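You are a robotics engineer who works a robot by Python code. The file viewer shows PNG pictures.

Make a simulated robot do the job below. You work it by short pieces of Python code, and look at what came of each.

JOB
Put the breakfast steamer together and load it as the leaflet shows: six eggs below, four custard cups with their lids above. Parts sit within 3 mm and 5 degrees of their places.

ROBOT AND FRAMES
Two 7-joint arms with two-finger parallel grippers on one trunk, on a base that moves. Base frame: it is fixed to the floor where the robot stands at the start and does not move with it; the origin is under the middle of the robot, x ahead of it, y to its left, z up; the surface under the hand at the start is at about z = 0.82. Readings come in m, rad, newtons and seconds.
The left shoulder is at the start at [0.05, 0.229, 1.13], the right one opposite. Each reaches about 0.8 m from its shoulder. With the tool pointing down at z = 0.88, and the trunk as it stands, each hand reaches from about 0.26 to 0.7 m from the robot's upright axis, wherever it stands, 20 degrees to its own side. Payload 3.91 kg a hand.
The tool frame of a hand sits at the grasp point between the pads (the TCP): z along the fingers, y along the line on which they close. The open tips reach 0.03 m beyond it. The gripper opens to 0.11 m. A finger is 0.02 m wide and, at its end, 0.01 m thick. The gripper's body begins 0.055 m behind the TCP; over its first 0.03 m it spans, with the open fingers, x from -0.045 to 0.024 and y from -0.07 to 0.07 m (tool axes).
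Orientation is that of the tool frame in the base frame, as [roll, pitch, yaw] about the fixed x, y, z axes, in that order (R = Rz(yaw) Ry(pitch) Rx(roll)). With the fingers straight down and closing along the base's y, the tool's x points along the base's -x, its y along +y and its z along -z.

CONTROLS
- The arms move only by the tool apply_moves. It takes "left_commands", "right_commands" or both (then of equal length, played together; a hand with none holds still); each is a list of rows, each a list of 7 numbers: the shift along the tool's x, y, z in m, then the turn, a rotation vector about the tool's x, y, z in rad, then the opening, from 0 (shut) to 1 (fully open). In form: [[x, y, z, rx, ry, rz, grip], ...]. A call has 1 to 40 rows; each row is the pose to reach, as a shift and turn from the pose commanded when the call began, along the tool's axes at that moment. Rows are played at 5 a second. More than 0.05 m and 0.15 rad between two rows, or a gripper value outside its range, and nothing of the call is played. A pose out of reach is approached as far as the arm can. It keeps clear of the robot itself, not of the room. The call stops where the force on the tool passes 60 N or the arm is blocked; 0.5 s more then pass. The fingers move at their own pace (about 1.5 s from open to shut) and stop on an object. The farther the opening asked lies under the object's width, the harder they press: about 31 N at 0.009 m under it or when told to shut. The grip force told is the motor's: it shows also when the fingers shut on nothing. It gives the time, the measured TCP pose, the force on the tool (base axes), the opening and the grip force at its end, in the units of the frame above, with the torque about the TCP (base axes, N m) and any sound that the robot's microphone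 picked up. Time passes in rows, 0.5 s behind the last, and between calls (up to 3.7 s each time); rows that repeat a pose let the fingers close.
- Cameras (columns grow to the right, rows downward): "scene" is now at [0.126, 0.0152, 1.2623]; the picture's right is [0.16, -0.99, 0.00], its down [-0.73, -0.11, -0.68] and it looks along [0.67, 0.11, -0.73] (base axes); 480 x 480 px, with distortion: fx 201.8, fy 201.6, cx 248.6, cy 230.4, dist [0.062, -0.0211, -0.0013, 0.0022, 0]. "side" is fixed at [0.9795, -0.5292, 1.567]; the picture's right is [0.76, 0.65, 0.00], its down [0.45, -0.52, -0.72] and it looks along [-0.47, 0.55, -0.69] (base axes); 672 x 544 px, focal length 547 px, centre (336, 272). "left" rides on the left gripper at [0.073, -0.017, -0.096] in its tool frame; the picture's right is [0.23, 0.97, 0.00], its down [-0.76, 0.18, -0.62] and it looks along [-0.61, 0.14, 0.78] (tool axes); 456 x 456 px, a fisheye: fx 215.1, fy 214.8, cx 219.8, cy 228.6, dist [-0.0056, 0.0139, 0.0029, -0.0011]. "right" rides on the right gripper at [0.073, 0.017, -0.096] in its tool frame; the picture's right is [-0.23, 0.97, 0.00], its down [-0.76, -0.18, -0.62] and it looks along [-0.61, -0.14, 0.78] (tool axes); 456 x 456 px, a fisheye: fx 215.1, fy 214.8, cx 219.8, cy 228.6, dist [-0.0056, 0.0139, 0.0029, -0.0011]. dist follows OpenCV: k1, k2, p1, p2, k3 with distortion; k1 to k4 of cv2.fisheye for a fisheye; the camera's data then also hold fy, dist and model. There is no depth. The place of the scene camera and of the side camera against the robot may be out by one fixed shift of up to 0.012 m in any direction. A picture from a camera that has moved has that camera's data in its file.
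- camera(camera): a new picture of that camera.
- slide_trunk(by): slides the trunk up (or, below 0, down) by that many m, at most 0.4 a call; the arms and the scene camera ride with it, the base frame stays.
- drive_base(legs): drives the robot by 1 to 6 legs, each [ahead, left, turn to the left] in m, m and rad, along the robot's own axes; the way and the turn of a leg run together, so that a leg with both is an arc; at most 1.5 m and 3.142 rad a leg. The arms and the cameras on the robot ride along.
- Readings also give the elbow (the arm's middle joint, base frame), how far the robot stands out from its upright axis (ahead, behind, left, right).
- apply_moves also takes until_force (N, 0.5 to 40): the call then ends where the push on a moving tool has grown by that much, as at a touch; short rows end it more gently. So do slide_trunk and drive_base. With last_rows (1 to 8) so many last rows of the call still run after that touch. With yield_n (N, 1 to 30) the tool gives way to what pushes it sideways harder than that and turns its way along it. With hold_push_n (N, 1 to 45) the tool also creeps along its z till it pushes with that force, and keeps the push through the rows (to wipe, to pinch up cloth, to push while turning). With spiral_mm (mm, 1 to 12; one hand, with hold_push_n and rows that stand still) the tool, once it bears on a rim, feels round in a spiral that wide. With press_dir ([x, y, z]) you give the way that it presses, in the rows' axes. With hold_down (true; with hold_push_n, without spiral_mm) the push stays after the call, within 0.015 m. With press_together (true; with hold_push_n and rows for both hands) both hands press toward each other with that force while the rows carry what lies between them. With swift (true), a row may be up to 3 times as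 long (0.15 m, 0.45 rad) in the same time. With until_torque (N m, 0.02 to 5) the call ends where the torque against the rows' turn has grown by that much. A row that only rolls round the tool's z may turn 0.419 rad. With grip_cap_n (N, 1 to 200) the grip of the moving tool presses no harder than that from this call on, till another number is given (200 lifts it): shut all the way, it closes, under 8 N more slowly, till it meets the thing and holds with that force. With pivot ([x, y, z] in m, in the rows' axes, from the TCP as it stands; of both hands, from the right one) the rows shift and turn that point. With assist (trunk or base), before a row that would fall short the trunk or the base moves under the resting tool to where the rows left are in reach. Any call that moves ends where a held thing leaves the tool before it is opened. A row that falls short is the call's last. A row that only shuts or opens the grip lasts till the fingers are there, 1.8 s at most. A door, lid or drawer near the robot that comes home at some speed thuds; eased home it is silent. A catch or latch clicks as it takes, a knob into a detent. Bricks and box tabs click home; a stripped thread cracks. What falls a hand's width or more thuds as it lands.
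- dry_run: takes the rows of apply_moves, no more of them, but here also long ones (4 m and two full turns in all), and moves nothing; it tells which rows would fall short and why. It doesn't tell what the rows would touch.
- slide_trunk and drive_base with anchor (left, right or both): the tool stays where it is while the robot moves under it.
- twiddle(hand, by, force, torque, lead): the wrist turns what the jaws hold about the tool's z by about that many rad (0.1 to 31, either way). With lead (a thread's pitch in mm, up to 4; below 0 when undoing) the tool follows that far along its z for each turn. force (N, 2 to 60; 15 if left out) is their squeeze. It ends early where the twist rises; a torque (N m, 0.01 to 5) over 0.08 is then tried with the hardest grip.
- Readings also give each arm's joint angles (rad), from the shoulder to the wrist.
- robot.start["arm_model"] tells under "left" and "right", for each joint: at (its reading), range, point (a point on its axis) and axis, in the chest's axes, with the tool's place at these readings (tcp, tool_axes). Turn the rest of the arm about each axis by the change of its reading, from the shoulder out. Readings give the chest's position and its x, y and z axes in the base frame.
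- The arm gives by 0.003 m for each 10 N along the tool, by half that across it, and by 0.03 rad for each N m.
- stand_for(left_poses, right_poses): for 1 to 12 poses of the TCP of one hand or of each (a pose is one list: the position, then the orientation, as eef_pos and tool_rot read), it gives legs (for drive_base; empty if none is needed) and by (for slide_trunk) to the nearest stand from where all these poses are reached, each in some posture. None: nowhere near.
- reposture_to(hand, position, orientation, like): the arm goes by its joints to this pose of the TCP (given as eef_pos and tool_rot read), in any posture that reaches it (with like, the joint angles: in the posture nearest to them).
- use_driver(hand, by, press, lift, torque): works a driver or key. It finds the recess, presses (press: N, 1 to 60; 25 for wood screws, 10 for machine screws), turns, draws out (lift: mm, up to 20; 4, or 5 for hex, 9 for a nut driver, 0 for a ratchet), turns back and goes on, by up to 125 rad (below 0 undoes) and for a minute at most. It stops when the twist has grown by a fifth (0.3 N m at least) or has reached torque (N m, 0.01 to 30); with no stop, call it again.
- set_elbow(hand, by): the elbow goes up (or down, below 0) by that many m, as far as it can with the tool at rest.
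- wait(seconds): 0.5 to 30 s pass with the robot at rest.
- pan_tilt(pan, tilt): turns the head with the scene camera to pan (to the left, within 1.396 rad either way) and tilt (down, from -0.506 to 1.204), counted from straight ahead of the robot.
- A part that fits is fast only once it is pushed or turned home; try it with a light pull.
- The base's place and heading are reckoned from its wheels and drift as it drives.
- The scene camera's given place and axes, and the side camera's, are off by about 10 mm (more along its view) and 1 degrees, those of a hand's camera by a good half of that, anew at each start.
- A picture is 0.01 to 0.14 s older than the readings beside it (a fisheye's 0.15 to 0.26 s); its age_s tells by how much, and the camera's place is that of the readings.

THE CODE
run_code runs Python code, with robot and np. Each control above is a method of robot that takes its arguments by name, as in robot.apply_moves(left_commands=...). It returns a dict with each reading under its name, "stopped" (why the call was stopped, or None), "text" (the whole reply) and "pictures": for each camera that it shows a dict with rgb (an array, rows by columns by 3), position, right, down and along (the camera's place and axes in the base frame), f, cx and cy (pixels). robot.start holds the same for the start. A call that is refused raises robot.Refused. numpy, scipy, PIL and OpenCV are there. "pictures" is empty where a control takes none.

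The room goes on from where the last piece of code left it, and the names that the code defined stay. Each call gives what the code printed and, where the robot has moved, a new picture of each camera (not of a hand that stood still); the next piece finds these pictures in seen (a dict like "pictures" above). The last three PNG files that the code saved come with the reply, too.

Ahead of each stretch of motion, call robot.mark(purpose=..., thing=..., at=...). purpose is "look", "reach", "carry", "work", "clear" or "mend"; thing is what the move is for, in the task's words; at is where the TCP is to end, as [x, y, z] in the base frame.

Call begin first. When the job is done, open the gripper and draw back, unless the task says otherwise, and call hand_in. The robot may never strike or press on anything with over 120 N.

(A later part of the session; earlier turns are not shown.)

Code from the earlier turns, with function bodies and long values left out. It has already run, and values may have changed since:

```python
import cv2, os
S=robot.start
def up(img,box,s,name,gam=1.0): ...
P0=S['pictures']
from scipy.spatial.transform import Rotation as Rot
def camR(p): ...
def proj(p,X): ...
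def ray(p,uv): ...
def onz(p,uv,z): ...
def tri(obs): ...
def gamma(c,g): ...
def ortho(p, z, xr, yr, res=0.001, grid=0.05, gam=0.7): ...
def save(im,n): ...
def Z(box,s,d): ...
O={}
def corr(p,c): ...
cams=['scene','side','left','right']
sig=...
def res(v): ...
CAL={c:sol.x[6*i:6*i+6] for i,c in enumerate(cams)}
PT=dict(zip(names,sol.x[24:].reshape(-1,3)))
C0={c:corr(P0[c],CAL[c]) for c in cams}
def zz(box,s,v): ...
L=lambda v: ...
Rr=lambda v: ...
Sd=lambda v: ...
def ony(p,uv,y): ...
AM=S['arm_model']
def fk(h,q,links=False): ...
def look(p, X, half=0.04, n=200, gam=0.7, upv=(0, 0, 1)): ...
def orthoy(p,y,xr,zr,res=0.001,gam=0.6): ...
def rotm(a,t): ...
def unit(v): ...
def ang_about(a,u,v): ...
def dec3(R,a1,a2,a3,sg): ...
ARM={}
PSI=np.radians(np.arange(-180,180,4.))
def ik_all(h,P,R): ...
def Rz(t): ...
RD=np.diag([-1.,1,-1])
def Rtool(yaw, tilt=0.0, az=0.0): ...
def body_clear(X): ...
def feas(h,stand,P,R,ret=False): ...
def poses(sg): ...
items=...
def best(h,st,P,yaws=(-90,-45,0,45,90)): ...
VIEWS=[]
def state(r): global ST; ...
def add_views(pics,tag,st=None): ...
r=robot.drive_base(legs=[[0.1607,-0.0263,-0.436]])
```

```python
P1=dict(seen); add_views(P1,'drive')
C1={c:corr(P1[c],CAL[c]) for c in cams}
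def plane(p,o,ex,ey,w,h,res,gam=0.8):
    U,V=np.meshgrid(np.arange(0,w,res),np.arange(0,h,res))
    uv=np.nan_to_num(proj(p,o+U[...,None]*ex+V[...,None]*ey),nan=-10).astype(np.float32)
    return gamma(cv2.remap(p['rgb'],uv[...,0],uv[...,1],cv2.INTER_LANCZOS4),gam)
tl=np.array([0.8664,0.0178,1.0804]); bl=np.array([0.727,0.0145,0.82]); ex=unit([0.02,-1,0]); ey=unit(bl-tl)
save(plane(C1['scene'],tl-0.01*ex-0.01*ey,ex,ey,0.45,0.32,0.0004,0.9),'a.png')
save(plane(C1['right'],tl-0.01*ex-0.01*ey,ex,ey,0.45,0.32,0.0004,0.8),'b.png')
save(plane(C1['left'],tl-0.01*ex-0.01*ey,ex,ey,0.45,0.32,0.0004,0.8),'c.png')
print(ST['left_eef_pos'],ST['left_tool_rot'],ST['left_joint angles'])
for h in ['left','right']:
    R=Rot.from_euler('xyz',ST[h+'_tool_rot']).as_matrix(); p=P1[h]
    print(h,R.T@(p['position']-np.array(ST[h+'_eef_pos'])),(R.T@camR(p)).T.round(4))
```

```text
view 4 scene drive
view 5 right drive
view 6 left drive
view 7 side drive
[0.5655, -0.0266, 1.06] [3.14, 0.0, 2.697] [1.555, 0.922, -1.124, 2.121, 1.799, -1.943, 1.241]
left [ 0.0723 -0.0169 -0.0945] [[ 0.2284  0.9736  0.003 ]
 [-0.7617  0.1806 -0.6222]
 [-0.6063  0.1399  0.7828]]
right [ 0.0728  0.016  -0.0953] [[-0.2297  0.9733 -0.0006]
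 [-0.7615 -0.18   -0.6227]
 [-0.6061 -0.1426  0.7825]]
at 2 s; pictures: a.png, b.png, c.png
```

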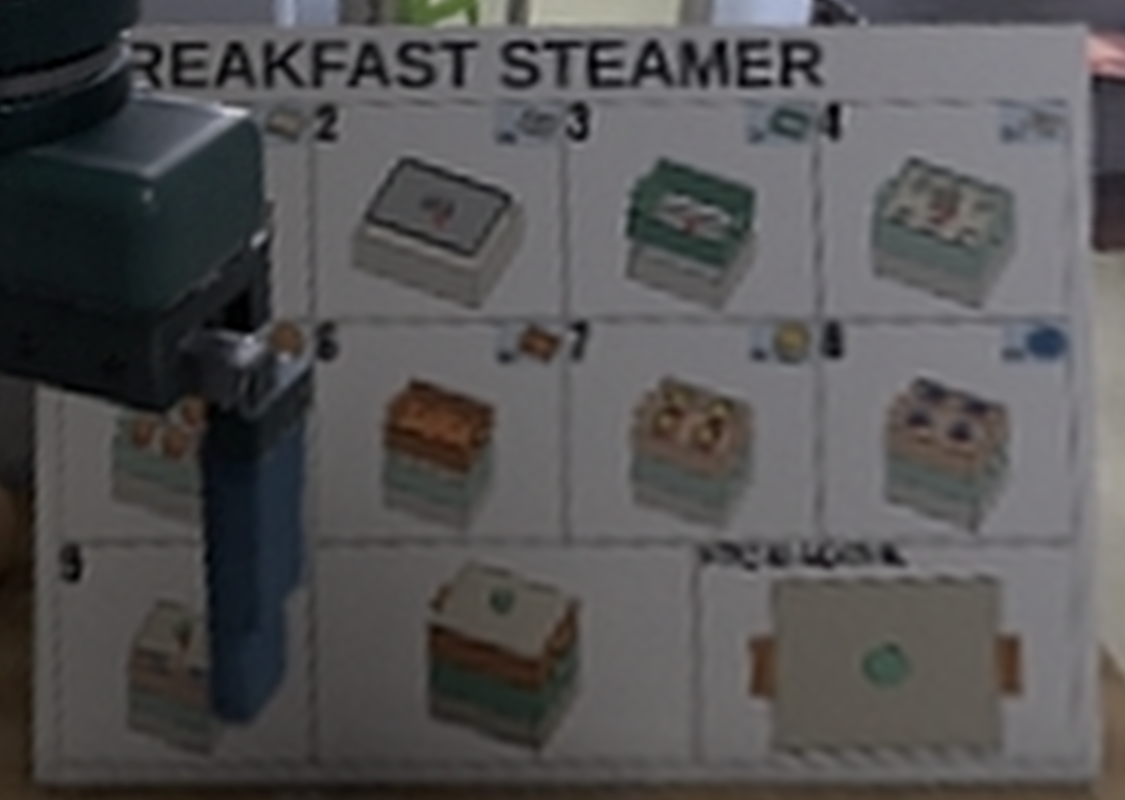

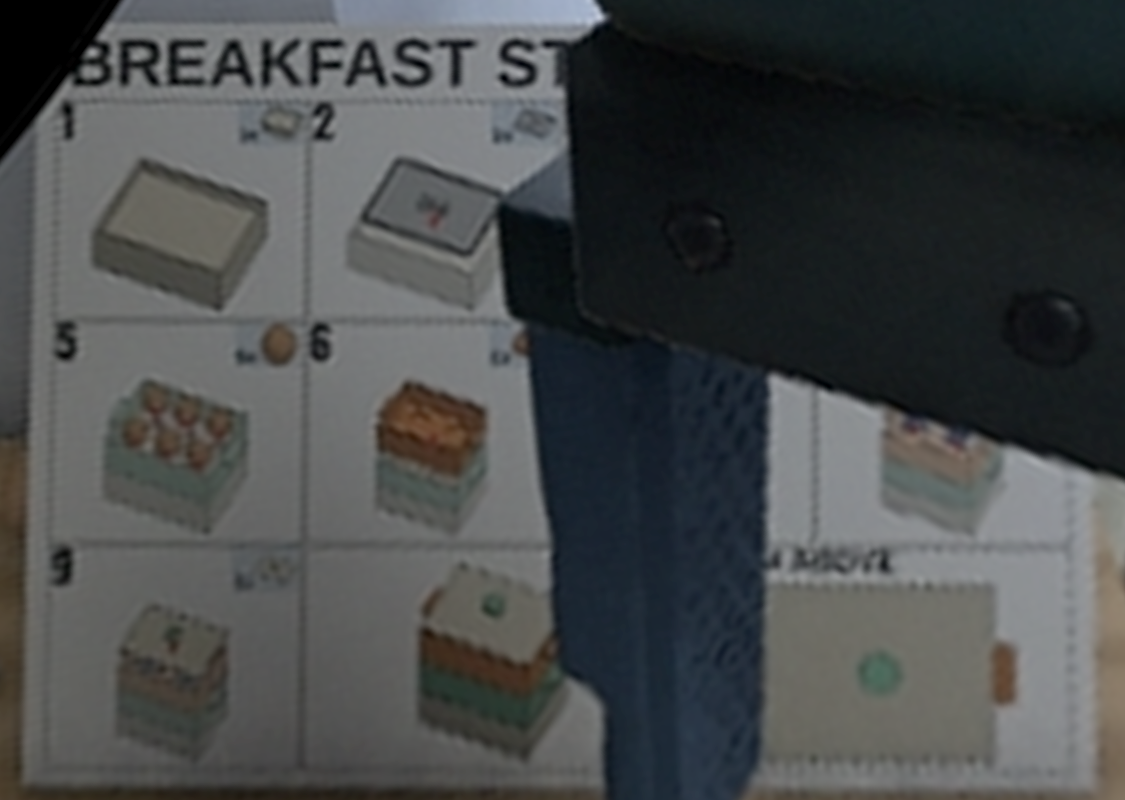

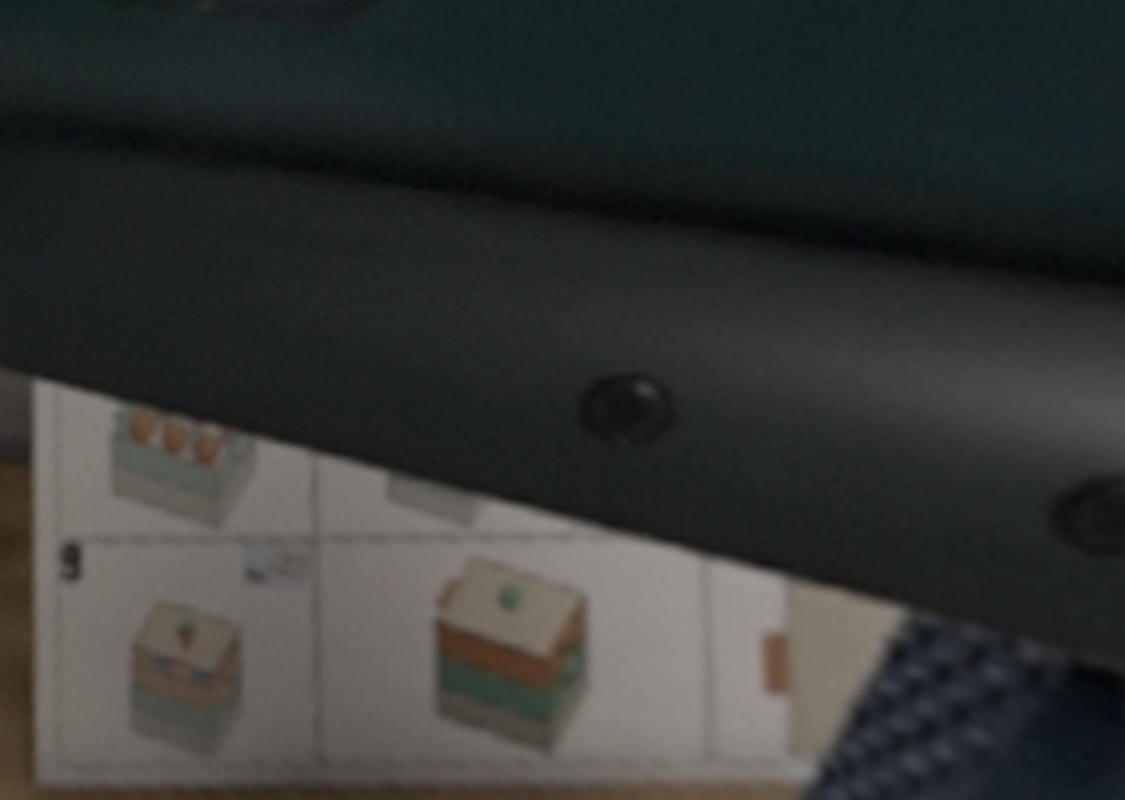

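```python
from scipy.ndimage import map_coordinates, gaussian_filter
def orthonorm(M):
    U,_,Vt=np.linalg.svd(M); return U@Vt
NOM={'left':(np.array([0.0725,-0.017,-0.0952]),orthonorm(np.array([[0.228,0.9737,0.0],[-0.7617,0.179,-0.6226],[-0.6063,0.1418,0.7826]]).T)),
     'right':(np.array([0.0725,0.017,-0.0952]),orthonorm(np.array([[-0.228,0.9737,0.0],[-0.7617,-0.179,-0.6226],[-0.6063,-0.1418,0.7826]]).T))}
def eef(st,h): return np.array(st[h+'_eef_pos'],float),Rot.from_euler('xyz',st[h+'_tool_rot']).as_matrix()
def setpose(p,pos,R):
    q=dict(p); q['position']=pos; q['right'],q['down'],q['along']=R.T; return q
def toolpose(v):
    h=v['cam']; P,R=eef(v['st'],h); t,Rn=NOM[h]; R2=camR(v['p'])@Rn.T; Rm=orthonorm(R+R2); P2=v['p']['position']-Rm@t
    return (P+P2)/2,Rm
DRIFT=np.zeros(3); VC={}
def nomcam(v):
    if 'nom' not in v:
        if v['cam'] in NOM:
            P,R=toolpose(v); t,Rn=NOM[v['cam']]; v['nom']=setpose(v['p'],P+R@t,R@Rn)
        else: v['nom']=setpose(v['p'],v['p']['position'],orthonorm(camR(v['p'])))
    return v['nom']
def vcam(i,cal=None,drift=None,vc=None):
    v=VIEWS[i]; cal=CAL if cal is None else cal; drift=DRIFT if drift is None else drift; vc=VC if vc is None else vc
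    c=cal[v['cam']]+(vc.get(i,0) if v['cam']!='side' else 0)
    q=corr(nomcam(v),c)
    if v['tag']=='start' or v['cam']=='side':
        D=Rz(drift[2]); q=setpose(q,D@q['position']+[drift[0],drift[1],0],D@camR(q))
    return q
TH=np.linspace(0,2*np.pi,72,endpoint=False)
def circ(c,r,th=TH): return np.asarray(c)+r*np.stack([np.cos(th),np.sin(th),0*th],1)
def hull2d(uv,n=60):
    hidx=cv2.convexHull(uv.astype(np.float32),returnPoints=False).ravel(); H=uv[hidx]; H=np.vstack([H,H[:1]])
    s=np.r_[0,np.cumsum(np.linalg.norm(np.diff(H,axis=0),axis=1))]; t=np.linspace(0,s[-1],n,endpoint=False)
    return np.c_[np.interp(t,s,H[:,0]),np.interp(t,s,H[:,1])]
def revol(c,prof): return np.vstack([circ(np.asarray(c)+[0,0,z],r) for r,z in prof])
EGG=[(0.021*np.cos(t),0.0265*np.sin(t)) for t in np.linspace(-1.5,1.5,31)]
SHAPE={'E':(EGG,'edge'),'L':([(0.0255,-0.002),(0.0255,0.002)],'edge'),'C':([(0.0232,0.0)],'ridge'),'r':([(0.0148,0)],'ridge')}
def samp(img,uv): return np.stack([map_coordinates(img[...,k],[uv[...,1],uv[...,0]],order=3,prefilter=False,mode='nearest') for k in range(3)],-1)
from scipy.ndimage import spline_filter
def fimg(v):
    if 'f' not in v:
        im=np.sqrt(v['p']['rgb'].astype(np.float32)/255.); v['f']=np.stack([spline_filter(gaussian_filter(im[...,k],0.5),3) for k in range(3)],-1)
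    return v['f']
def response(v,uv,nr,ss,kind):
    img=fimg(v); f=lambda o:samp(img,uv[:,None]+(ss+o)[None,:,None]*nr[:,None])
    if kind=='edge':
        g=f(0.5)-f(-0.5); m=g.mean(-1); return np.sqrt(m**2+6*((g-m[...,None])**2).mean(-1))
    if kind=='up': return np.maximum((f(0.5)-f(-0.5)).mean(-1),0)
    if kind=='down': return np.maximum(-(f(0.5)-f(-0.5)).mean(-1),0)
    if kind=='ridge': return np.maximum((f(0)-(f(1.5)+f(-1.5))/2).mean(-1),0)
    if kind=='valley': return np.maximum(-(f(0)-(f(1.5)+f(-1.5))/2).mean(-1),0)
def meas_round(i,c,prof,kind,rng=5,q=None,mask=None):
    v=VIEWS[i]; q=q or vcam(i); P=proj(q,revol(c,prof)); c2=proj(q,np.asarray(c,float))
    H,W=v['p']['rgb'].shape[:2]
    if not np.isfinite(P).all() or not(5<c2[0]<W-5 and 5<c2[1]<H-5): return None
    if v['cam'] in NOM and np.hypot(*(c2-[219.8,228.6]))>228: return None
    uv=hull2d(P); t=np.roll(uv,-1,0)-np.roll(uv,1,0); nr=unit(np.c_[t[:,1],-t[:,0]]); nr*=np.sign(((uv-c2)*nr).sum(1))[:,None]
    ss=np.arange(-1.5*rng-3,1.5*rng+3.01,0.1); Rp=response(v,uv,nr,ss,kind); rad=((uv-c2)*nr).sum(1)
    ok=np.ones(len(uv),bool) if mask is None else mask(uv)
    if ok.sum()<15: return None
    g=np.arange(-rng,rng+.01,0.25); G=np.stack(np.meshgrid(g,g),-1).reshape(-1,2)
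    idx=np.clip(np.round((G@nr.T-ss[0])/0.1).astype(int),0,len(ss)-1)
    sc=(np.sqrt(Rp[np.arange(len(uv))[None],idx])*ok).sum(1); x=np.r_[G[sc.argmax()],0]
    A=np.c_[nr,rad]
    for win in (1.5,1.0,0.8):
        pr=A@x; m=np.abs(ss[None]-pr[:,None])<win; j=(Rp*m).argmax(1); d=ss[j]; w=np.sqrt(np.minimum(Rp[np.arange(len(uv)),j],0.08)/0.08)*(np.abs(d-pr)<win-0.11)*ok
        for it in range(4):
            ww=w/np.sqrt(1+((A@x-d)/0.3)**2); x=np.linalg.lstsq(np.vstack([A*ww[:,None],np.diag([.01,.01,5])]),np.r_[d*ww,0,0,0],rcond=None)[0]
    e=A@x-d; inl=(np.abs(e)<0.5)&(w>0.3)
    return dict(uv=c2+x[:2],scale=1+x[2],inl=inl.mean(),pts=uv+nr*(A@x)[:,None],raw=(uv+nr*d[:,None])[inl],shift=x[:2],rad=rad.mean())
def tile(i,m,label,n=130):
    c=m['uv']; half=m['rad']*1.6; s=n/(2*half); M=np.array([[s,0,n/2-s*c[0]],[0,s,n/2-s*c[1]]])
    im=gamma(cv2.warpAffine(VIEWS[i]['p']['rgb'],M,(n,n),flags=cv2.INTER_CUBIC),0.7).copy()
    for p in m['pts'][::2]: cv2.circle(im,tuple(np.round((p-c)*s+n/2).astype(int).tolist()),0,(255,0,0),-1)
    for p in m['raw']: cv2.circle(im,tuple(np.round((p-c)*s+n/2).astype(int).tolist()),0,(0,255,0),-1)
    cv2.putText(im,label,(1,10),0,0.36,(255,255,0),1); return im
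def sheet(ts,name,cols=10):
    if not ts: return
    ts=ts+[np.zeros_like(ts[0])]*(-len(ts)%cols); save(np.vstack([np.hstack(ts[k:k+cols]) for k in range(0,len(ts),cols)]),name)
MEAS={}
def measure(vs,keys,rng=4,name='a.png',thr=0.55):
    ts=[]
    for i in vs:
        for k in keys:
            m=meas_round(i,PT[k],*SHAPE[k[0]],rng=rng)
            if m is None or m['inl']<thr: continue
            MEAS[(i,k)]=m; ts.append(tile(i,m,'%d %s %.2f %.2f'%(i,k,m['inl'],m['scale'])))
    sheet(ts,name)
ROUND=['E1','E2','E3','E4','E5','E6','L1','L2','L3','L4','CA','CB','CC','CD','r1','r2','r3','r4','r5']
measure([0,1,2,3],ROUND,2,'a.png'); measure([4,5,6],ROUND,7,'b.png')
print({k:m['shift'].round(1).tolist() for k,m in MEAS.items() if k[0]>3})
```

```text
{(4, 'E1'): [1.9, 0.1], (4, 'E2'): [2.0, -0.0], (4, 'E3'): [2.3, -0.5], (4, 'E4'): [1.7, -0.5], (4, 'E5'): [2.5, -0.3], (4, 'E6'): [1.9, -0.5], (4, 'L2'): [2.3, -0.3], (4, 'L3'): [2.3, -0.2], (4, 'L4'): [2.1, 0.1], (4, 'CA'): [2.1, -0.6], (4, 'CB'): [2.9, -0.5], (4, 'CC'): [2.7, -0.6], (4, 'CD'): [3.2, -1.3], (4, 'r1'): [2.0, -1.1], (4, 'r2'): [2.1, -0.9], (4, 'r3'): [2.1, -0.8], (4, 'r4'): [2.5, -1.0], (4, 'r5'): [2.7, -1.2], (5, 'E1'): [-0.8, 0.1], (5, 'E2'): [-1.1, 1.0], (5, 'L4'): [-0.6, 0.1], (6, 'E1'): [-1.6, -0.6], (6, 'E2'): [-2.2, 0.5], (6, 'E3'): [-0.8, 0.6], (6, 'E6'): [-1.7, 0.7], (6, 'L3'): [-0.8, -0.5], (6, 'L4'): [-2.3, -0.0], (6, 'CB'): [-0.9, 0.4], (6, 'CC'): [-1.4, 0.7], (6, 'CD'): [-2.4, 2.4], (6, 'r1'): [-0.6, 1.1], (6, 'r2'): [-0.7, 1.1], (6, 'r3'): [-1.0, 0.9], (6, 'r4'): [-1.3, 1.3], (6, 'r5'): [-1.6, 1.5]}
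at 2 s; pictures: a.png, b.png
```

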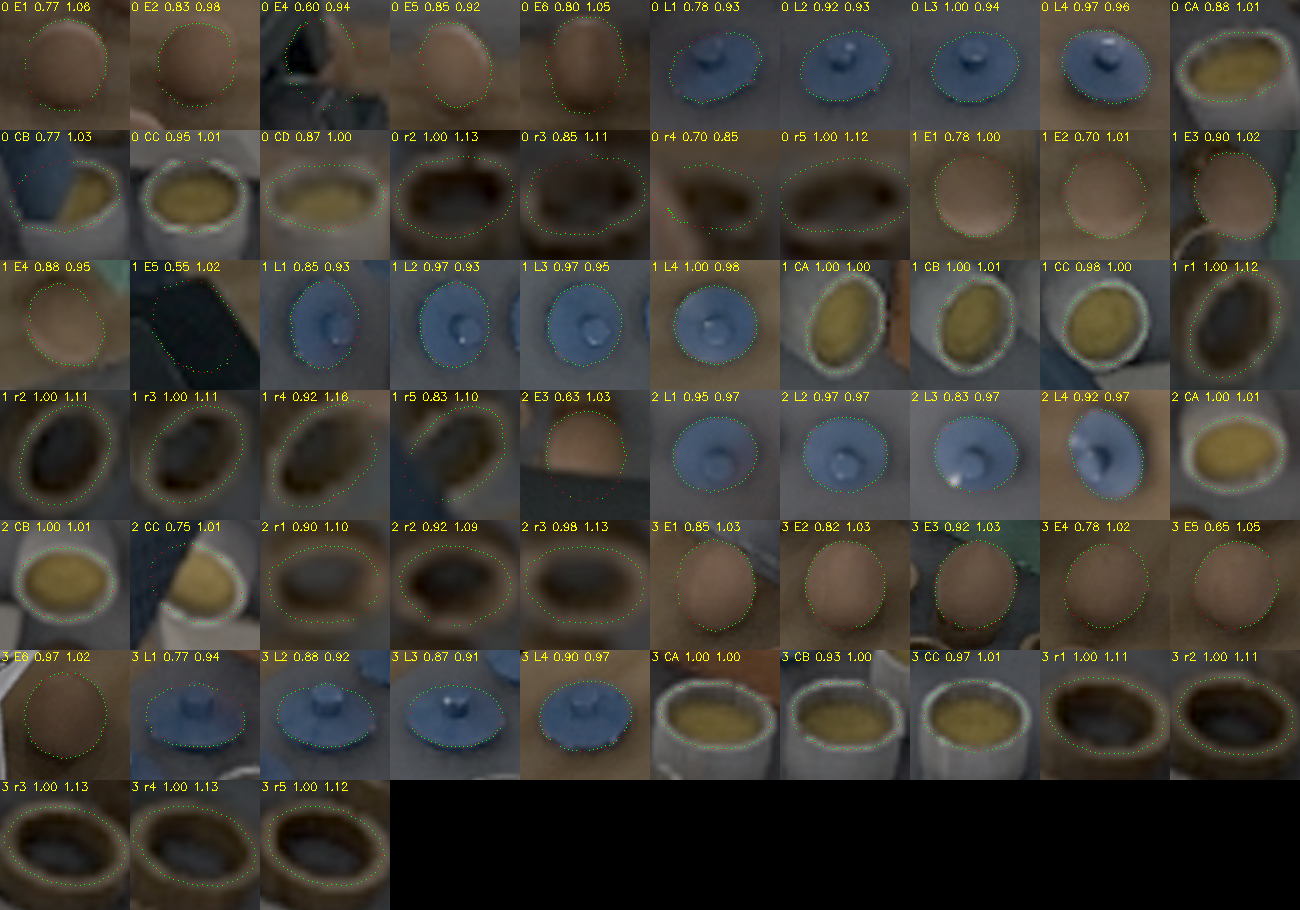

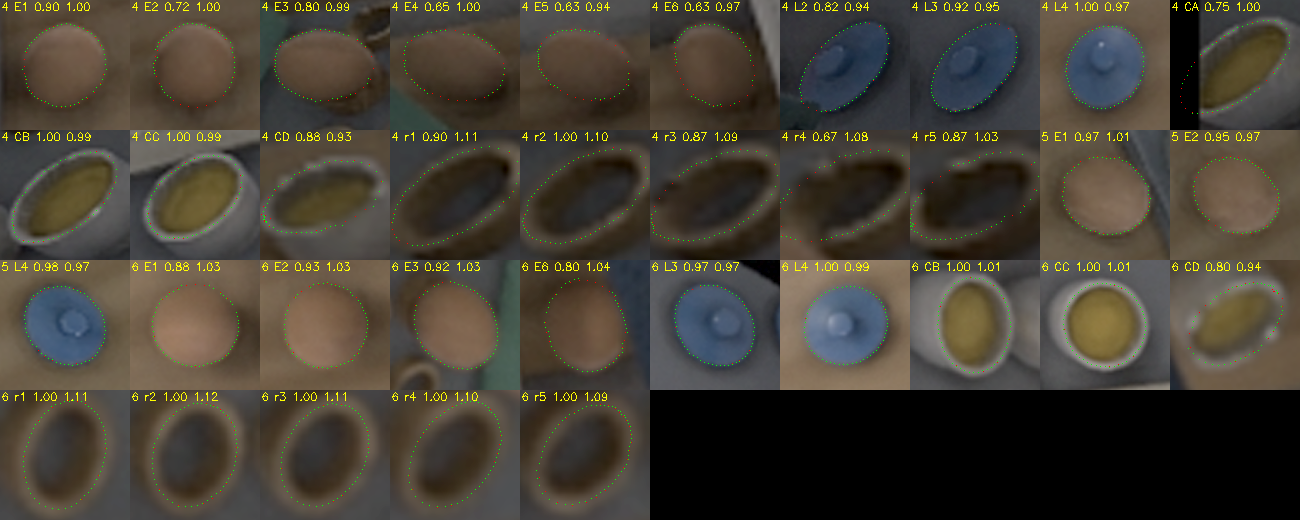

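```python
from scipy.sparse import lil_matrix
# boxes: [cx,cy,yaw,a(half, short),b(half, long),z, tilt_x, tilt_y]
BOX={'B':np.array([0.538,-0.282,np.radians(-17.8),0.0725,0.0945,0.888,0,0]),
     'G':np.array([0.671,0.456,np.radians(1.6),0.072,0.096,0.904,0,0]),
     'O':np.array([0.479,0.454,np.radians(1.6),0.072,0.096,0.904,0,0])}
def boxR(b): return Rz(b[2])@Rot.from_rotvec([b[6],b[7],0]).as_matrix()
def bpt(b,sx,sy,dz=0,out=0): return np.array([b[0],b[1],b[5]])+boxR(b)@np.array([sx*(b[3]+out),sy*(b[4]+out),dz])
SIDES={'n':((-1,-1),(-1,1)),'f':((1,-1),(1,1)),'l':((-1,1),(1,1)),'r':((-1,-1),(1,-1))}
def bedge(b,s,dz=0,out=0): return bpt(b,*SIDES[s][0],dz,out),bpt(b,*SIDES[s][1],dz,out)
LINES={}
def meas_line(i,A,B,kind,rng=3,t0=0.08,t1=0.92,inward=None,q=None,mask=None,n=40):
    v=VIEWS[i]; q=q or vcam(i); t=np.linspace(t0,t1,n); X=A+t[:,None]*(B-A); uv=proj(q,X)
    H,W=v['p']['rgb'].shape[:2]
    ok=np.isfinite(uv).all(1)&(uv[:,0]>4)&(uv[:,0]<W-4)&(uv[:,1]>4)&(uv[:,1]<H-4)
    if v['cam'] in NOM: ok&=np.hypot(*(uv-[219.8,228.6]).T)<232
    if mask is not None: ok&=mask(uv)
    if ok.sum()<8: return None
    tg=unit(proj(q,X+1e-3*unit(B-A))-uv); nr=np.c_[tg[:,1],-tg[:,0]]
    if inward is not None: nr*=np.sign(((proj(q,X+1e-3*unit(inward))-uv)*nr).sum(1).mean())
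    uv,nr,t=uv[ok],nr[ok],t[ok]; ss=np.arange(-rng-2,rng+2.01,0.1); Rp=response(v,uv,nr,ss,kind); u=(t-t[0])/(t[-1]-t[0]); A2=np.c_[1-u,u]
    g=np.arange(-rng,rng+.01,0.2); G=np.stack(np.meshgrid(g,g),-1).reshape(-1,2)
    idx=np.round((G@A2.T-ss[0])/0.1).astype(int); x=G[np.sqrt(Rp[np.arange(len(uv))[None],idx]).sum(1).argmax()]
    for win in (1.2,0.8):
        pr=A2@x; j=(Rp*(np.abs(ss[None]-pr[:,None])<win)).argmax(1); d=ss[j]; w=np.sqrt(np.minimum(Rp[np.arange(len(uv)),j],0.05)/0.05)*(np.abs(d-pr)<win-0.11)
        for it in range(4):
            ww=w/np.sqrt(1+((A2@x-d)/0.3)**2); x=np.linalg.lstsq(np.vstack([A2*ww[:,None],0.01*np.eye(2)]),np.r_[d*ww,0.01*x],rcond=None)[0]
    inl=(np.abs(A2@x-d)<0.5)&(w>0.3)
    if inl.sum()<8: return None
    fit=uv+nr*(A2@x)[:,None]; k=np.where(inl)[0]; e=[k[int(0.12*len(k))],k[int(0.88*len(k))]]
    return dict(ends=fit[e],raw=(uv+nr*d[:,None])[inl],inl=inl.mean(),shift=x)
def measbox(i,k,sides='nflr',kind='ridge',rng=3,dz=0,out=0,sig=0.3,**kw):
    b=BOX[k]
    for s in sides:
        A,B=bedge(b,s,dz,out); m=meas_line(i,A,B,kind,rng,inward=np.array([b[0],b[1],b[5]+dz])-(A+B)/2,**kw)
        if m and m['inl']>0.4: m.update(dz=dz,out=out,sig=sig); LINES[(i,k,s,round(dz,4),round(out,4))]=m
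def overlay(i,X,half,n=400,curves=(),gam=0.7,raw=True,label=''):
    q=vcam(i); c=proj(q,np.asarray(X,float)); hp=half/np.linalg.norm(np.asarray(X)-q['position'])*q['f']*(1.0 if VIEWS[i]['cam']!='scene' else 1.2); s=n/(2*hp)
    im=gamma(cv2.warpAffine(VIEWS[i]['p']['rgb'],np.array([[s,0,n/2-s*c[0]],[0,s,n/2-s*c[1]]]),(n,n),flags=cv2.INTER_CUBIC),gam).copy()
    def dots(uv,col):
        for p in uv:
            if np.isfinite(p).all() and np.abs(p).max()<3000: cv2.circle(im,tuple(np.round((p-c)*s+n/2).astype(int).tolist()),0,col,-1)
    for cu in curves: dots(proj(q,cu) if cu.shape[-1]==3 else cu,(255,0,0))
    if raw:
        for key,m in LINES.items():
            if key[0]==i: dots(m['raw'],(0,255,0))
    cv2.putText(im,'%d %s c=%.1f,%.1f s=%.3f %s'%(i,VIEWS[i]['cam'],c[0],c[1],s,label),(2,12),0,0.4,(255,255,0),1)
    OV[i]=(c,s,n); return im
OV={}
def ovpx(i,xy): c,s,n=OV[i]; return (np.array(xy,float)-n/2)/s+c
def rect(b,dz=0,out=0,n=40): return np.vstack([np.linspace(*bedge(b,s,dz,out),n) for s in 'nflr'])
POINTS={}  # manual picks (view,key)->uv
vi={'scene':0,'right':1,'left':2,'side':3}
for c in O:
    for k in O[c]:
        if k in PT and k not in ROUND and k[0]!='B': POINTS[(vi[c],k)]=O[c][k]
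for k in [(0,'E4'),(0,'CB'),(0,'r4'),(1,'E5'),(2,'E3'),(2,'CC'),(4,'CD'),(0,'E6'),(4,'E5'),(4,'r5'),(4,'r4'),(6,'CD'),(1,'r5')]: MEAS.pop(k,None)
SAMEZ=[['E1','E2','E4','E5','E6'],['L1','L2','L3'],['CA','CB','CC'],['r1','r2','r3','r4','r5'],['K1','K2','K3'],['Ofl','Ofr','Onl','Onr','Gfl','Gfr','Gnr']]
FREE_TILT=set(); EXTRA=[]
def ba(verbose=True):
    global DRIFT
    obs={}
    for (i,k),m in MEAS.items(): obs.setdefault(i,[[],[]])[0].append((k,m['uv'],m.get('sig',0.4 if k[0]=='E' else 0.25)))
    for (i,k),uv in POINTS.items(): obs.setdefault(i,[[],[]])[0].append((k,uv,0.6))
    for key,m in LINES.items(): obs.setdefault(key[0],[[],[]])[1].append((key[1],key[2],m))
    pk=sorted({o[0] for v in obs.values() for o in v[0]}); bk=sorted({o[0] for v in obs.values() for o in v[1]}); vs=sorted(obs)
    ix={};x0=[]
    def add(n,v): ix[n]=np.arange(len(x0),len(x0)+len(v)); x0.extend(v)
    for c in cams: add(('c',c),CAL[c])
    add('d',DRIFT)
    for i in vs: add(('v',i),VC.get(i,np.zeros(6)))
    for k in pk: add(('p',k),PT[k])
    for k in bk: add(('b',k),BOX[k])
    x=np.array(x0); xi=x.copy(); blocks=[]
    for i in vs:
        def f(x,i=i):
            c=VIEWS[i]['cam']; q=vcam(i,{c:x[ix[('c',c)]]},x[ix['d']],{i:x[ix[('v',i)]]}); r=[]; po,lo=obs[i]
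            if po: r.append(((proj(q,np.array([x[ix[('p',o[0])]] for o in po]))-np.array([o[1] for o in po]))/np.array([o[2] for o in po])[:,None]).ravel())
            for k,s,m in lo:
                if 'dc' not in m: m['dc']=ray(q,m['ends'])@camR(q)
                A,B=bedge(x[ix[('b',k)]],s,m['dz'],m['out']); nn=np.cross(A-q['position'],B-q['position']); nn/=np.linalg.norm(nn)
                r.append(m['dc']@(camR(q).T@nn)*q['f']/m['sig'])
            return np.concatenate(r)
        dep=[('c',VIEWS[i]['cam']),'d',('v',i)]+list({('p',o[0]) for o in obs[i][0]})+list({('b',o[0]) for o in obs[i][1]})
        blocks.append((f,np.concatenate([ix[d] for d in dep]),True,i))
    Pr=[];Pb=[]
    def prior(idx,co,val,s):
        row=np.zeros(len(x)); row[idx]=np.array(co)/s; Pr.append(row); Pb.append(val/s)
    for c in cams:
        for j in range(6): prior([ix[('c',c)][j]],[1],0,sig[c][j])
    for j in range(3): prior([ix['d'][j]],[1],0,0.02)
    for i in vs:
        for j in range(6): prior([ix[('v',i)][j]],[1],0,(0.0005 if j<3 else 0.001)*VIEWS[i].get('loose',1))
    for g in SAMEZ:
        g=[k for k in g if k in pk]
        for a in g[1:]: prior([ix[('p',g[0])][2],ix[('p',a)][2]],[1,-1],0,0.0006)
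    for k in pk:
        for j in range(3): prior([ix[('p',k)][j]],[1],PT[k][j],0.03)
    for k in bk:
        for j in range(6): prior([ix[('b',k)][j]],[1],BOX[k][j],0.02)
        for j in (6,7): prior([ix[('b',k)][j]],[1],0,0.05 if k in FREE_TILT else 0.001)
    for terms,val,s in EXTRA:
        if all(t[0] in ix for t in terms): prior([ix[t[0]][t[1]] for t in terms],[t[2] for t in terms],val,s)
    Pr=np.array(Pr);Pb=np.array(Pb)
    for it in range(5):
        Hh=Pr.T@Pr; g=Pr.T@(Pr@x-Pb); rms={}
        for f,dep,_,i in blocks:
            r=f(x); J=np.zeros((len(r),len(dep)))
            for a,j in enumerate(dep):
                y=x.copy(); y[j]+=1e-6; J[:,a]=(f(y)-r)/1e-6
            w=1/(1+(r/(2.0 if it>0 else 10))**2); Hh[np.ix_(dep,dep)]+=J.T@(J*w[:,None]); g[dep]+=J.T@(w*r); rms[i]=(round(float(np.median(np.abs(r))),1),round(float(np.abs(r).max()),1))
        dx=-np.linalg.solve(Hh,g); x=x+dx
        if it>1 and np.abs(dx).max()<5e-5: break
    sd=np.sqrt(np.diag(np.linalg.inv(Hh)))
    for c in cams: CAL[c]=x[ix[('c',c)]]
    DRIFT=x[ix['d']]
    for i in vs: VC[i]=x[ix[('v',i)]]
    for k in pk: PT[k]=x[ix[('p',k)]]
    for k in bk: BOX[k]=x[ix[('b',k)]]
    global SD; SD={k:sd[v] for k,v in ix.items()}
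    if verbose:
        for c in cams: print(c,CAL[c],SD[('c',c)])
        print('drift',DRIFT,'res',rms)
def show(keys):
    for k in keys:
        if k in BOX: b=BOX[k]; print(k,b[:2],'yaw %.2f'%np.degrees(b[2]),b[3:6],np.degrees(b[6:]).round(1),'sd',(SD.get(('b',k),np.zeros(6))[:6]*1000).round(1))
        else: print(k,PT[k],'sd',(SD.get(('p',k),np.zeros(3))*1000).round(1))
ba()
for i in [0,1,3,4,5,6]: measbox(i,'B',rng=3 if i<4 else 5)
ba(); show(['B']+ROUND)
sheet([overlay(i,bpt(BOX['B'],0,0),0.135,430,[rect(BOX['B'],n=20)]) for i in [0,1,3,4,5,6]],'a.png',3)
```

```text
scene [-0.0022 -0.0069  0.0042 -0.0051 -0.0171  0.0018] [0.0023 0.0022 0.0031 0.0024 0.0031 0.0029]
side [ 0.0049  0.0029  0.0039  0.0002 -0.0055 -0.0082] [0.0044 0.0039 0.0066 0.0025 0.0036 0.0028]
left [ 0.0002 -0.0034  0.0027 -0.0075  0.0013  0.0086] [0.002  0.002  0.0026 0.0024 0.0028 0.0029]
right [-0.      0.0017 -0.006   0.0022 -0.0043 -0.0022] [0.0022 0.0022 0.0028 0.003  0.0033 0.0031]
drift [-0.0003  0.0003 -0.0052] res {0: (0.3, 2.9), 1: (0.2, 1.6), 2: (0.2, 1.9), 3: (0.2, 1.3), 4: (0.2, 0.7), 5: (0.2, 0.7), 6: (0.2, 0.7)}
scene [-0.0019 -0.0069  0.0053 -0.0038 -0.0188  0.0023] [0.0022 0.0021 0.003  0.0021 0.0027 0.0027]
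side [ 0.0022  0.0006  0.0042 -0.0016 -0.0021 -0.0093] [0.0039 0.0035 0.0064 0.002  0.003  0.0027]
left [-0.0003 -0.0031  0.0033 -0.0084  0.0036  0.0098] [0.002  0.0019 0.0026 0.0021 0.0025 0.0027]
right [-0.0002  0.0018 -0.0049  0.002  -0.0017 -0.0012] [0.0022 0.0021 0.0027 0.0024 0.0027 0.0028]
drift [-0.0001 -0.0005 -0.0049] res {0: (0.3, 2.9), 1: (0.2, 1.7), 2: (0.2, 1.9), 3: (0.2, 1.3), 4: (0.2, 0.6), 5: (0.2, 0.9), 6: (0.2, 0.7)}
B [ 0.538  -0.2854] yaw -18.32 [0.0727 0.0959 0.8896] [-0.  0.] sd [2.3 2.3 3.7 0.5 0.6 2.8]
E1 [0.5198 0.0038 0.8459] sd [2.2 2.1 2.9]
E2 [ 0.5993 -0.0307  0.8457] sd [2.3 2.1 3. ]
E3 [0.6735 0.2944 0.8587] sd [2.8 3.4 3. ]
E4 [0.833  0.398  0.8459] sd [3.5 4.  3. ]
E5 [0.8548 0.3    0.846 ] sd [3.5 3.7 3. ]
E6 [0.8526 0.0625 0.846 ] sd [3.2 2.6 3. ]
L1 [0.4389 0.2915 0.8342] sd [2.6 3.2 3. ]
L2 [0.4398 0.2236 0.8343] sd [2.5 2.9 3. ]
L3 [0.4412 0.1557 0.8342] sd [2.4 2.6 3. ]
L4 [ 0.4394 -0.0796  0.8247] sd [2.2 2.  3. ]
CA [0.5234 0.2929 0.8654] sd [2.6 3.2 2.9]
CB [0.5248 0.225  0.8654] sd [2.4 2.9 2.9]
CC [0.5273 0.0891 0.8656] sd [2.3 2.3 2.9]
CD [0.8079 0.1891 0.8612] sd [25.2  7.  15.2]
r1 [0.6185 0.2937 0.8374] sd [2.7 3.3 3. ]
r2 [0.6194 0.2418 0.8374] sd [2.6 3.  3. ]
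r3 [0.6744 0.2427 0.8375] sd [2.7 3.1 3. ]
r4 [0.7283 0.2962 0.8374] sd [3.  3.4 3. ]
r5 [0.7294 0.2439 0.8375] sd [2.9 3.1 3. ]
at 2 s; pictures: a.png
```

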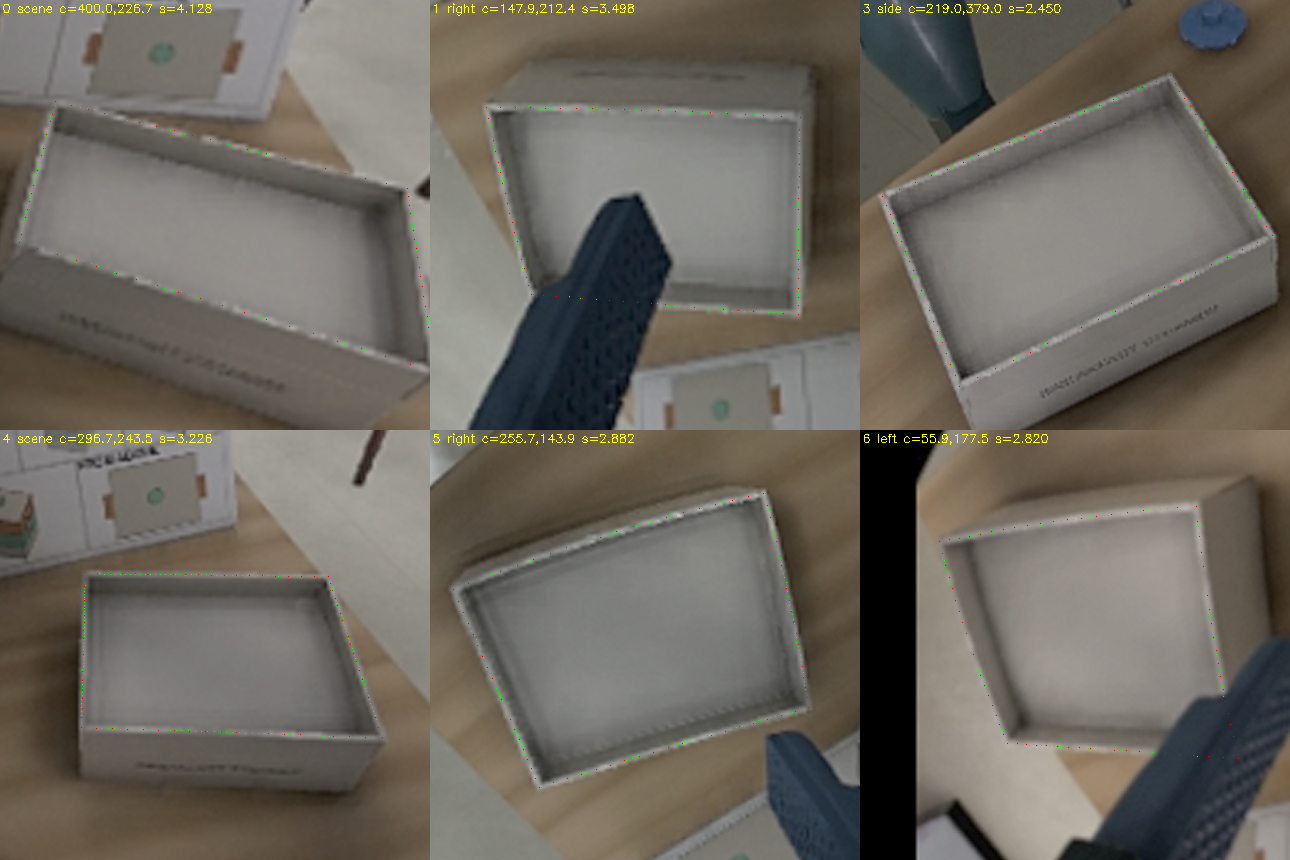

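```python
from scipy.spatial.transform import Slerp
CMD={'left':list(toolpose(VIEWS[6]))+[1.0],'right':list(toolpose(VIEWS[5]))+[1.0]}
def rang(A,B): return np.linalg.norm(Rot.from_matrix(A.T@B).as_rotvec())
def path(h,wps,vmax=0.045,acc=0.014,blend=0.05,n=None,vend=None,start=None):
    # wps: (pos,R or None,grip or None); corners rounded, eased at both ends
    W=[tuple(start or CMD[h])]
    for w in wps:
        w=tuple(w)+(None,)*(3-len(w))
        W.append((np.array(w[0],float),W[-1][1] if w[1] is None else w[1],W[-1][2] if w[2] is None else w[2]))
    Ls=np.array([max(np.linalg.norm(b[0]-a[0]),rang(a[1],b[1])/3.0,1e-4) for a,b in zip(W,W[1:])]); s=np.r_[0,np.cumsum(Ls)]
    Pw=np.array([w[0] for w in W]); sl=Slerp(s,Rot.from_matrix([w[1] for w in W]))
    u=np.linspace(0,s[-1],1500); lin=lambda t:np.stack([np.interp(t,s,Pw[:,k]) for k in range(3)],-1); P=lin(u)
    for k in range(1,len(W)-1):
        b=blend[k-1] if np.ndim(blend) else blend
        b0=min(b,Ls[k-1]*(0.5 if k>1 else 0.9)); b1=min(b*1.5,Ls[k]*(0.5 if k<len(W)-2 else 0.9))
        if k==len(W)-2 and len(W)>3: b0=min(b*1.5,Ls[k-1]*0.5); b1=min(b,Ls[k]*0.9)
        m=(u>s[k]-b0)&(u<s[k]+b1); t=((u[m]-(s[k]-b0))/max(b0+b1,1e-9))[:,None]
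        P[m]=(1-t)**2*lin(s[k]-b0)+2*t*(1-t)*Pw[k]+t**2*lin(s[k]+b1)
    Rs=sl(u); ds=np.maximum(np.linalg.norm(np.diff(P,axis=0),axis=1),(Rs[:-1].inv()*Rs[1:]).magnitude()/3.0)+1e-9; a=np.r_[0,np.cumsum(ds)]
    am=(a[1:]+a[:-1])/2; v=np.minimum(vmax,np.sqrt(2*acc*np.minimum(am,a[-1]-am)+1e-6)); T=np.r_[0,np.cumsum(ds/v)]
    N=n or max(1,int(np.ceil(T[-1]))); ui=np.interp(np.linspace(0,T[-1],N+1)[1:],T,u); ui[-1]=s[-1]
    return [(np.array([np.interp(t,u,P[:,k]) for k in range(3)]),sl(min(t,s[-1])).as_matrix(),float(np.interp(t,s,[w[2] for w in W]))) for t in ui]
def rows_of(h,ps):
    P0_,R0_,_=CMD[h]
    return [[*map(float,R0_.T@(P-P0_)),*map(float,Rot.from_matrix(R0_.T@R).as_rotvec()),float(np.clip(g,0,1))] for P,R,g in ps]
def dry(**ps):
    r=robot.dry_run(**{h+'_commands':rows_of(h,p) for h,p in ps.items()}); print('dry',{h:len(p) for h,p in ps.items()},r['text']); return r
LOG=[]
def run(left=None,right=None,**kw):
    ps={h:p for h,p in (('left',left),('right',right)) if p is not None}
    r=robot.apply_moves(**{h+'_commands':rows_of(h,p) for h,p in ps.items()},**kw); state(r)
    for h,p in ps.items():
        P,R=eef(r,h); e=P-p[-1][0]; er=Rot.from_matrix(R@p[-1][1].T).as_rotvec()
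        print('t',r['time'],h,len(p),'rows at',P,'err mm',(e*1000).round(1),'deg',np.degrees(er).round(2),'F',r[h+'_force'],'T',r[h+'_torque'],'w',r[h+'_width'],r[h+'_finger_force'],'q',r[h+'_joint angles'],'elb',r[h+'_elbow'],'chest',r['chest position'][2])
        CMD[h]=list(p[-1]) if not r['stopped'] else [P,p[-1][1],p[-1][2]]
        LOG.append((h,p[-1],dict(ST)))
    if r['stopped']: print('STOPPED',r['stopped'])
    extra=[l for l in r['text'].split('\n') if l.split(':')[0] not in S]
    if extra: print(extra)
    return r
stand=(0.15,-0.0595,-25.5,1.13)
stack=np.array([bpt(BOX['B'],sx,sy,dz) for sx in(-1,1) for sy in(-1,1) for dz in (0,0.14)])
for yaw,tilt,az,P in [(0,20,70,(0.42,-0.58,1.17)),(20,20,65,(0.40,-0.56,1.16)),(45,25,60,(0.39,-0.55,1.14)),(70,30,60,(0.38,-0.54,1.12)),(70,20,60,(0.36,-0.54,1.15)),(60,20,50,(0.34,-0.52,1.15))]:
    R=Rtool(yaw,tilt,az); t,Rn=NOM['right']; q=setpose(P1['right'],np.array(P)+R@t,R@Rn)
    o=feas('right',stand,P,R,True)
    print(yaw,tilt,az,P,o,'\n',proj(q,stack).round().astype(int).tolist())
```

```text
0 20 70 (0.42, -0.58, 1.17) (np.float64(0.274668395361644), array([ 2.4661, -0.0978,  2.2704,  1.2804,  0.7821,  1.7325,  1.9192]), array([ 0.287 , -0.3619,  1.364 ])) 
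 [[280, 101], [332, 118], [341, 116], [388, 136], [267, 167], [307, 200], [326, 167], [365, 195]]
20 20 65 (0.4, -0.56, 1.16) (np.float64(0.3473620913490425), array([-0.4477,  2.2183,  0.5916,  1.4728, -0.6634,  1.5748,  2.6251]), array([ 0.083 , -0.5478,  1.2994])) 
 [[277, 128], [320, 166], [328, 158], [365, 193], [242, 184], [270, 231], [297, 200], [325, 238]]
45 25 60 (0.39, -0.55, 1.14) (np.float64(0.4847655346690489), array([-0.4563,  2.0696,  0.6594,  1.5916, -0.7193,  1.5224,  2.2461]), array([ 0.0579, -0.5645,  1.2658])) 
 [[263, 143], [291, 199], [295, 186], [317, 232], [206, 181], [218, 238], [250, 211], [265, 257]]
70 30 60 (0.38, -0.54, 1.12) (np.float64(0.5549218017494013), array([-0.3732,  2.0107,  0.5324,  1.6773, -0.6671,  1.4394,  1.777 ]), array([ 0.0385, -0.5661,  1.2552])) 
 [[244, 150], [251, 218], [255, 198], [260, 249], [172, 164], [166, 228], [202, 206], [202, 255]]
70 20 60 (0.36, -0.54, 1.15) (np.float64(0.46754135325713886), array([-0.2438,  2.0928,  0.4846,  1.6961, -0.7237,  1.5396,  1.8366]), array([ 0.0337, -0.5504,  1.2836])) 
 [[235, 170], [240, 229], [249, 220], [253, 268], [170, 184], [161, 240], [198, 228], [197, 274]]
60 20 50 (0.34, -0.52, 1.15) (np.float64(0.505918714761787), array([-0.0408,  2.0597,  0.3487,  1.8482, -0.7412,  1.4785,  2.0645]), array([ 0.0026, -0.5426,  1.2807])) 
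 [[238, 167], [244, 225], [263, 216], [270, 264], [177, 188], [170, 244], [214, 228], [215, 274]]
at 2 s; pictures: none, as the robot has not moved
```

```python
for yaw,tilt,az,P in [(-35,28,65,(0.42,-0.57,1.15)),(-25,25,60,(0.42,-0.56,1.15)),(-45,30,60,(0.40,-0.56,1.13))]:
    R=Rtool(yaw,tilt,az); t,Rn=NOM['right']; q=setpose(P1['right'],np.array(P)+R@t,R@Rn)
    print(yaw,tilt,az,P,q['position'],proj(q,stack).round().astype(int).tolist())
    pr=path('right',[(P,R,1.0)]); dry(right=pr)
show(['Gnr','Gfr','Gfl','Onl','Onr','Ofl','Ofr'])
pl=path('left',[((0.674,0.452,1.0),Rtool(-88.8),0.42)])
dry(left=pl)
```

```text
-35 28 65 (0.42, -0.57, 1.15) [ 0.35   -0.5581  1.2478] [[233, 76], [286, 58], [297, 47], [351, 34], [266, 140], [320, 148], [319, 103], [371, 105]]
dry {'right': 9} every row is in reach
-25 25 60 (0.42, -0.56, 1.15) [ 0.3409 -0.5497  1.2408] [[247, 74], [305, 70], [317, 58], [374, 58], [266, 144], [318, 164], [326, 117], [377, 130]]
dry {'right': 9} every row is in reach
-45 30 60 (0.4, -0.56, 1.13) [ 0.3346 -0.542   1.23  ] [[227, 78], [282, 54], [285, 36], [340, 15], [272, 138], [329, 142], [317, 89], [371, 85]]
dry {'right': 9} every row is in reach
Gnr [0.601  0.3565 0.9055] sd [2.9 3.9 2.9]
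Gfr [0.7476 0.3634 0.9053] sd [3.3 4.  2.9]
Gfl [0.7456 0.5541 0.9052] sd [3.6 5.2 2.9]
Onl [0.406  0.5474 0.9051] sd [3.2 4.8 2.9]
Onr [0.4102 0.3547 0.9053] sd [2.9 3.8 2.9]
Ofl [0.5528 0.5498 0.9053] sd [3.3 4.8 2.8]
Ofr [0.557  0.3579 0.9058] sd [2.8 3.7 2.9]
dry {'left': 15} every row is in reach
at 2 s; pictures: scene, side
```

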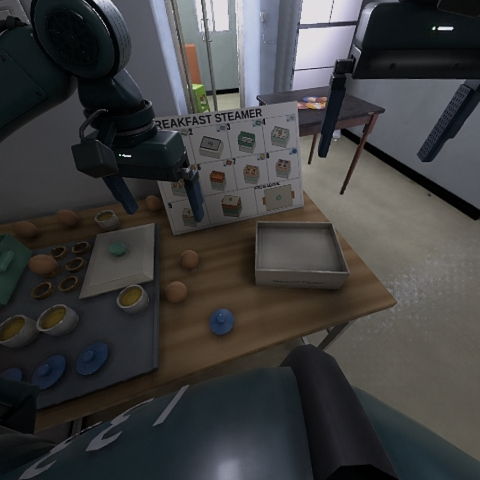

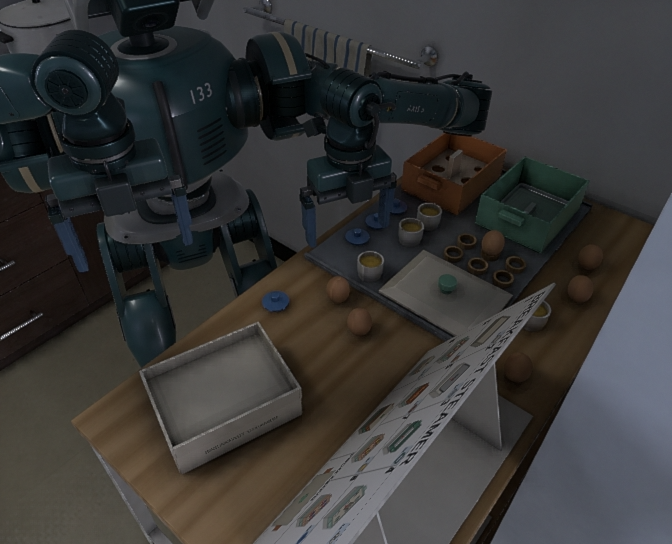

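```python
pl=path('left',[((0.674,0.455,0.995),Rtool(-88.8),0.42)])
pr=path('right',[((0.42,-0.565,1.15),Rtool(-25,23,60),1.0)],n=len(pl))
robot.mark(purpose='reach',thing='drip tray',at=[0.674,0.455,0.87])
r=run(left=pl,right=pr)
print(r['pictures'].keys())
```

```text
t 5.5 left 15 rows at [0.6743 0.4555 0.9929] err mm [ 0.3  0.5 -2.1] deg [0.23 0.1  0.07] F [-0.2, -0.5, 0.5] T [0.01, 0.01, 0.01] w 0.0465 0.1 q [1.496, 1.803, -1.349, 1.323, 1.546, -1.721, -1.585] elb [0.3786, 0.4234, 1.1386] chest 1.1319
t 5.5 right 15 rows at [ 0.4189 -0.5646  1.1498] err mm [-1.1  0.4 -0.2] deg [-0.07  0.04 -0.14] F [0.4, 0.1, -0.7] T [0.03, -0.01, 0.05] w 0.1099 0.1 q [1.97, 1.098, -1.504, 1.443, -1.068, 1.808, -2.641] elb [0.1129, -0.5892, 1.1937] chest 1.1319
["left joints allow a turn about the tool's z of: [1.396, -4.538]", "right joints allow a turn about the tool's z of: [5.934, -0.349]"]
dict_keys([])
at 6 s; pictures: scene, right, left, side
```

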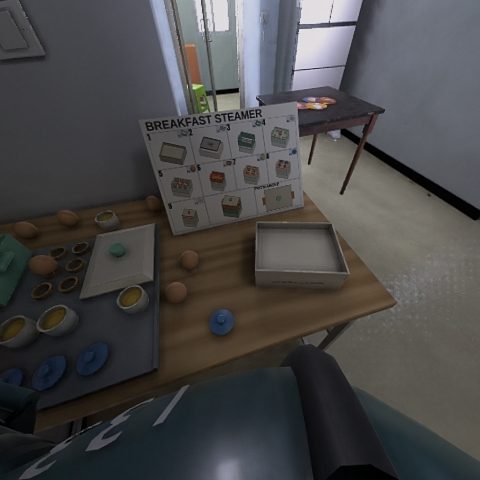

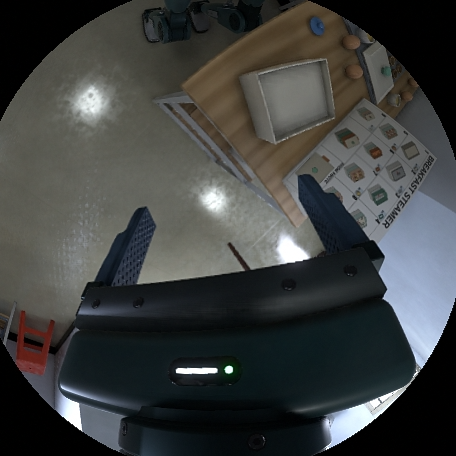

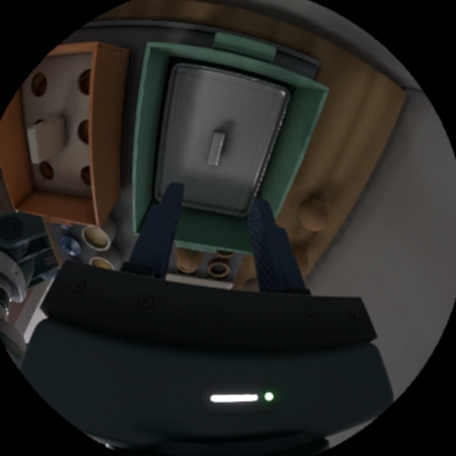

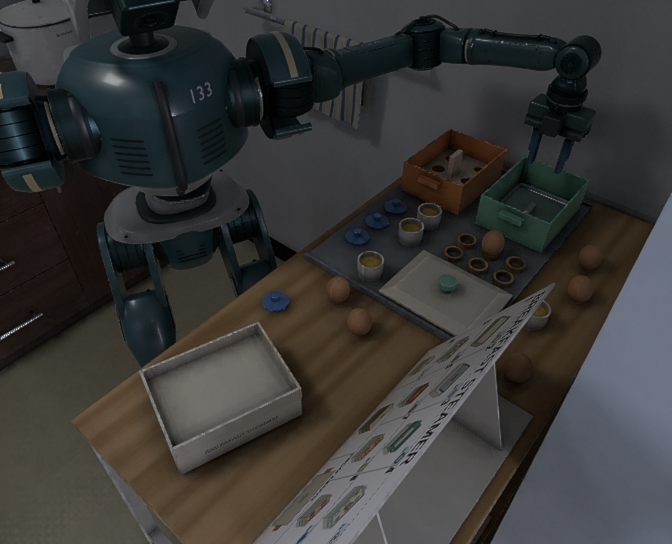

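```python
add_views(seen,'A')
up(seen['left']['rgb'],(0,20,350,300),3.5,'a.png',0.7)
measure([8,9,10],ROUND,4,'b.png')
print({k:m['shift'].round(1).tolist() for k,m in MEAS.items() if k[0]>7})
save(ortho(vcam(10),0.85,(0.38,0.78),(0.33,0.58),0.00033,0.05),'c.png')
```

```text
view 8 scene A
view 9 right A
view 10 left A
view 11 side A
{(8, 'E1'): [0.2, -0.2], (8, 'E2'): [0.2, -0.4], (8, 'E3'): [0.5, -0.0], (8, 'E4'): [0.9, -0.1], (8, 'E5'): [0.8, 0.0], (8, 'E6'): [-0.0, -0.3], (8, 'L2'): [0.2, 0.2], (8, 'L3'): [0.3, 0.1], (8, 'L4'): [0.3, 0.1], (8, 'CA'): [0.2, 0.0], (8, 'CB'): [0.3, 0.1], (8, 'CC'): [0.3, -0.0], (8, 'CD'): [1.3, -0.8], (8, 'r1'): [0.3, 0.0], (8, 'r2'): [0.4, 0.0], (8, 'r3'): [0.3, 0.1], (8, 'r4'): [0.5, 0.1], (8, 'r5'): [0.5, -0.0], (9, 'E2'): [0.2, -0.2], (9, 'L4'): [0.6, -0.0], (9, 'CD'): [-0.6, 1.6], (10, 'E1'): [-0.6, 0.7], (10, 'E4'): [-1.7, -2.4], (10, 'L2'): [-1.6, -0.7], (10, 'L4'): [-2.7, 3.3], (10, 'CA'): [-1.9, -1.1], (10, 'r5'): [-1.7, -1.2]}
at 6 s; pictures: a.png, b.png, c.png
```

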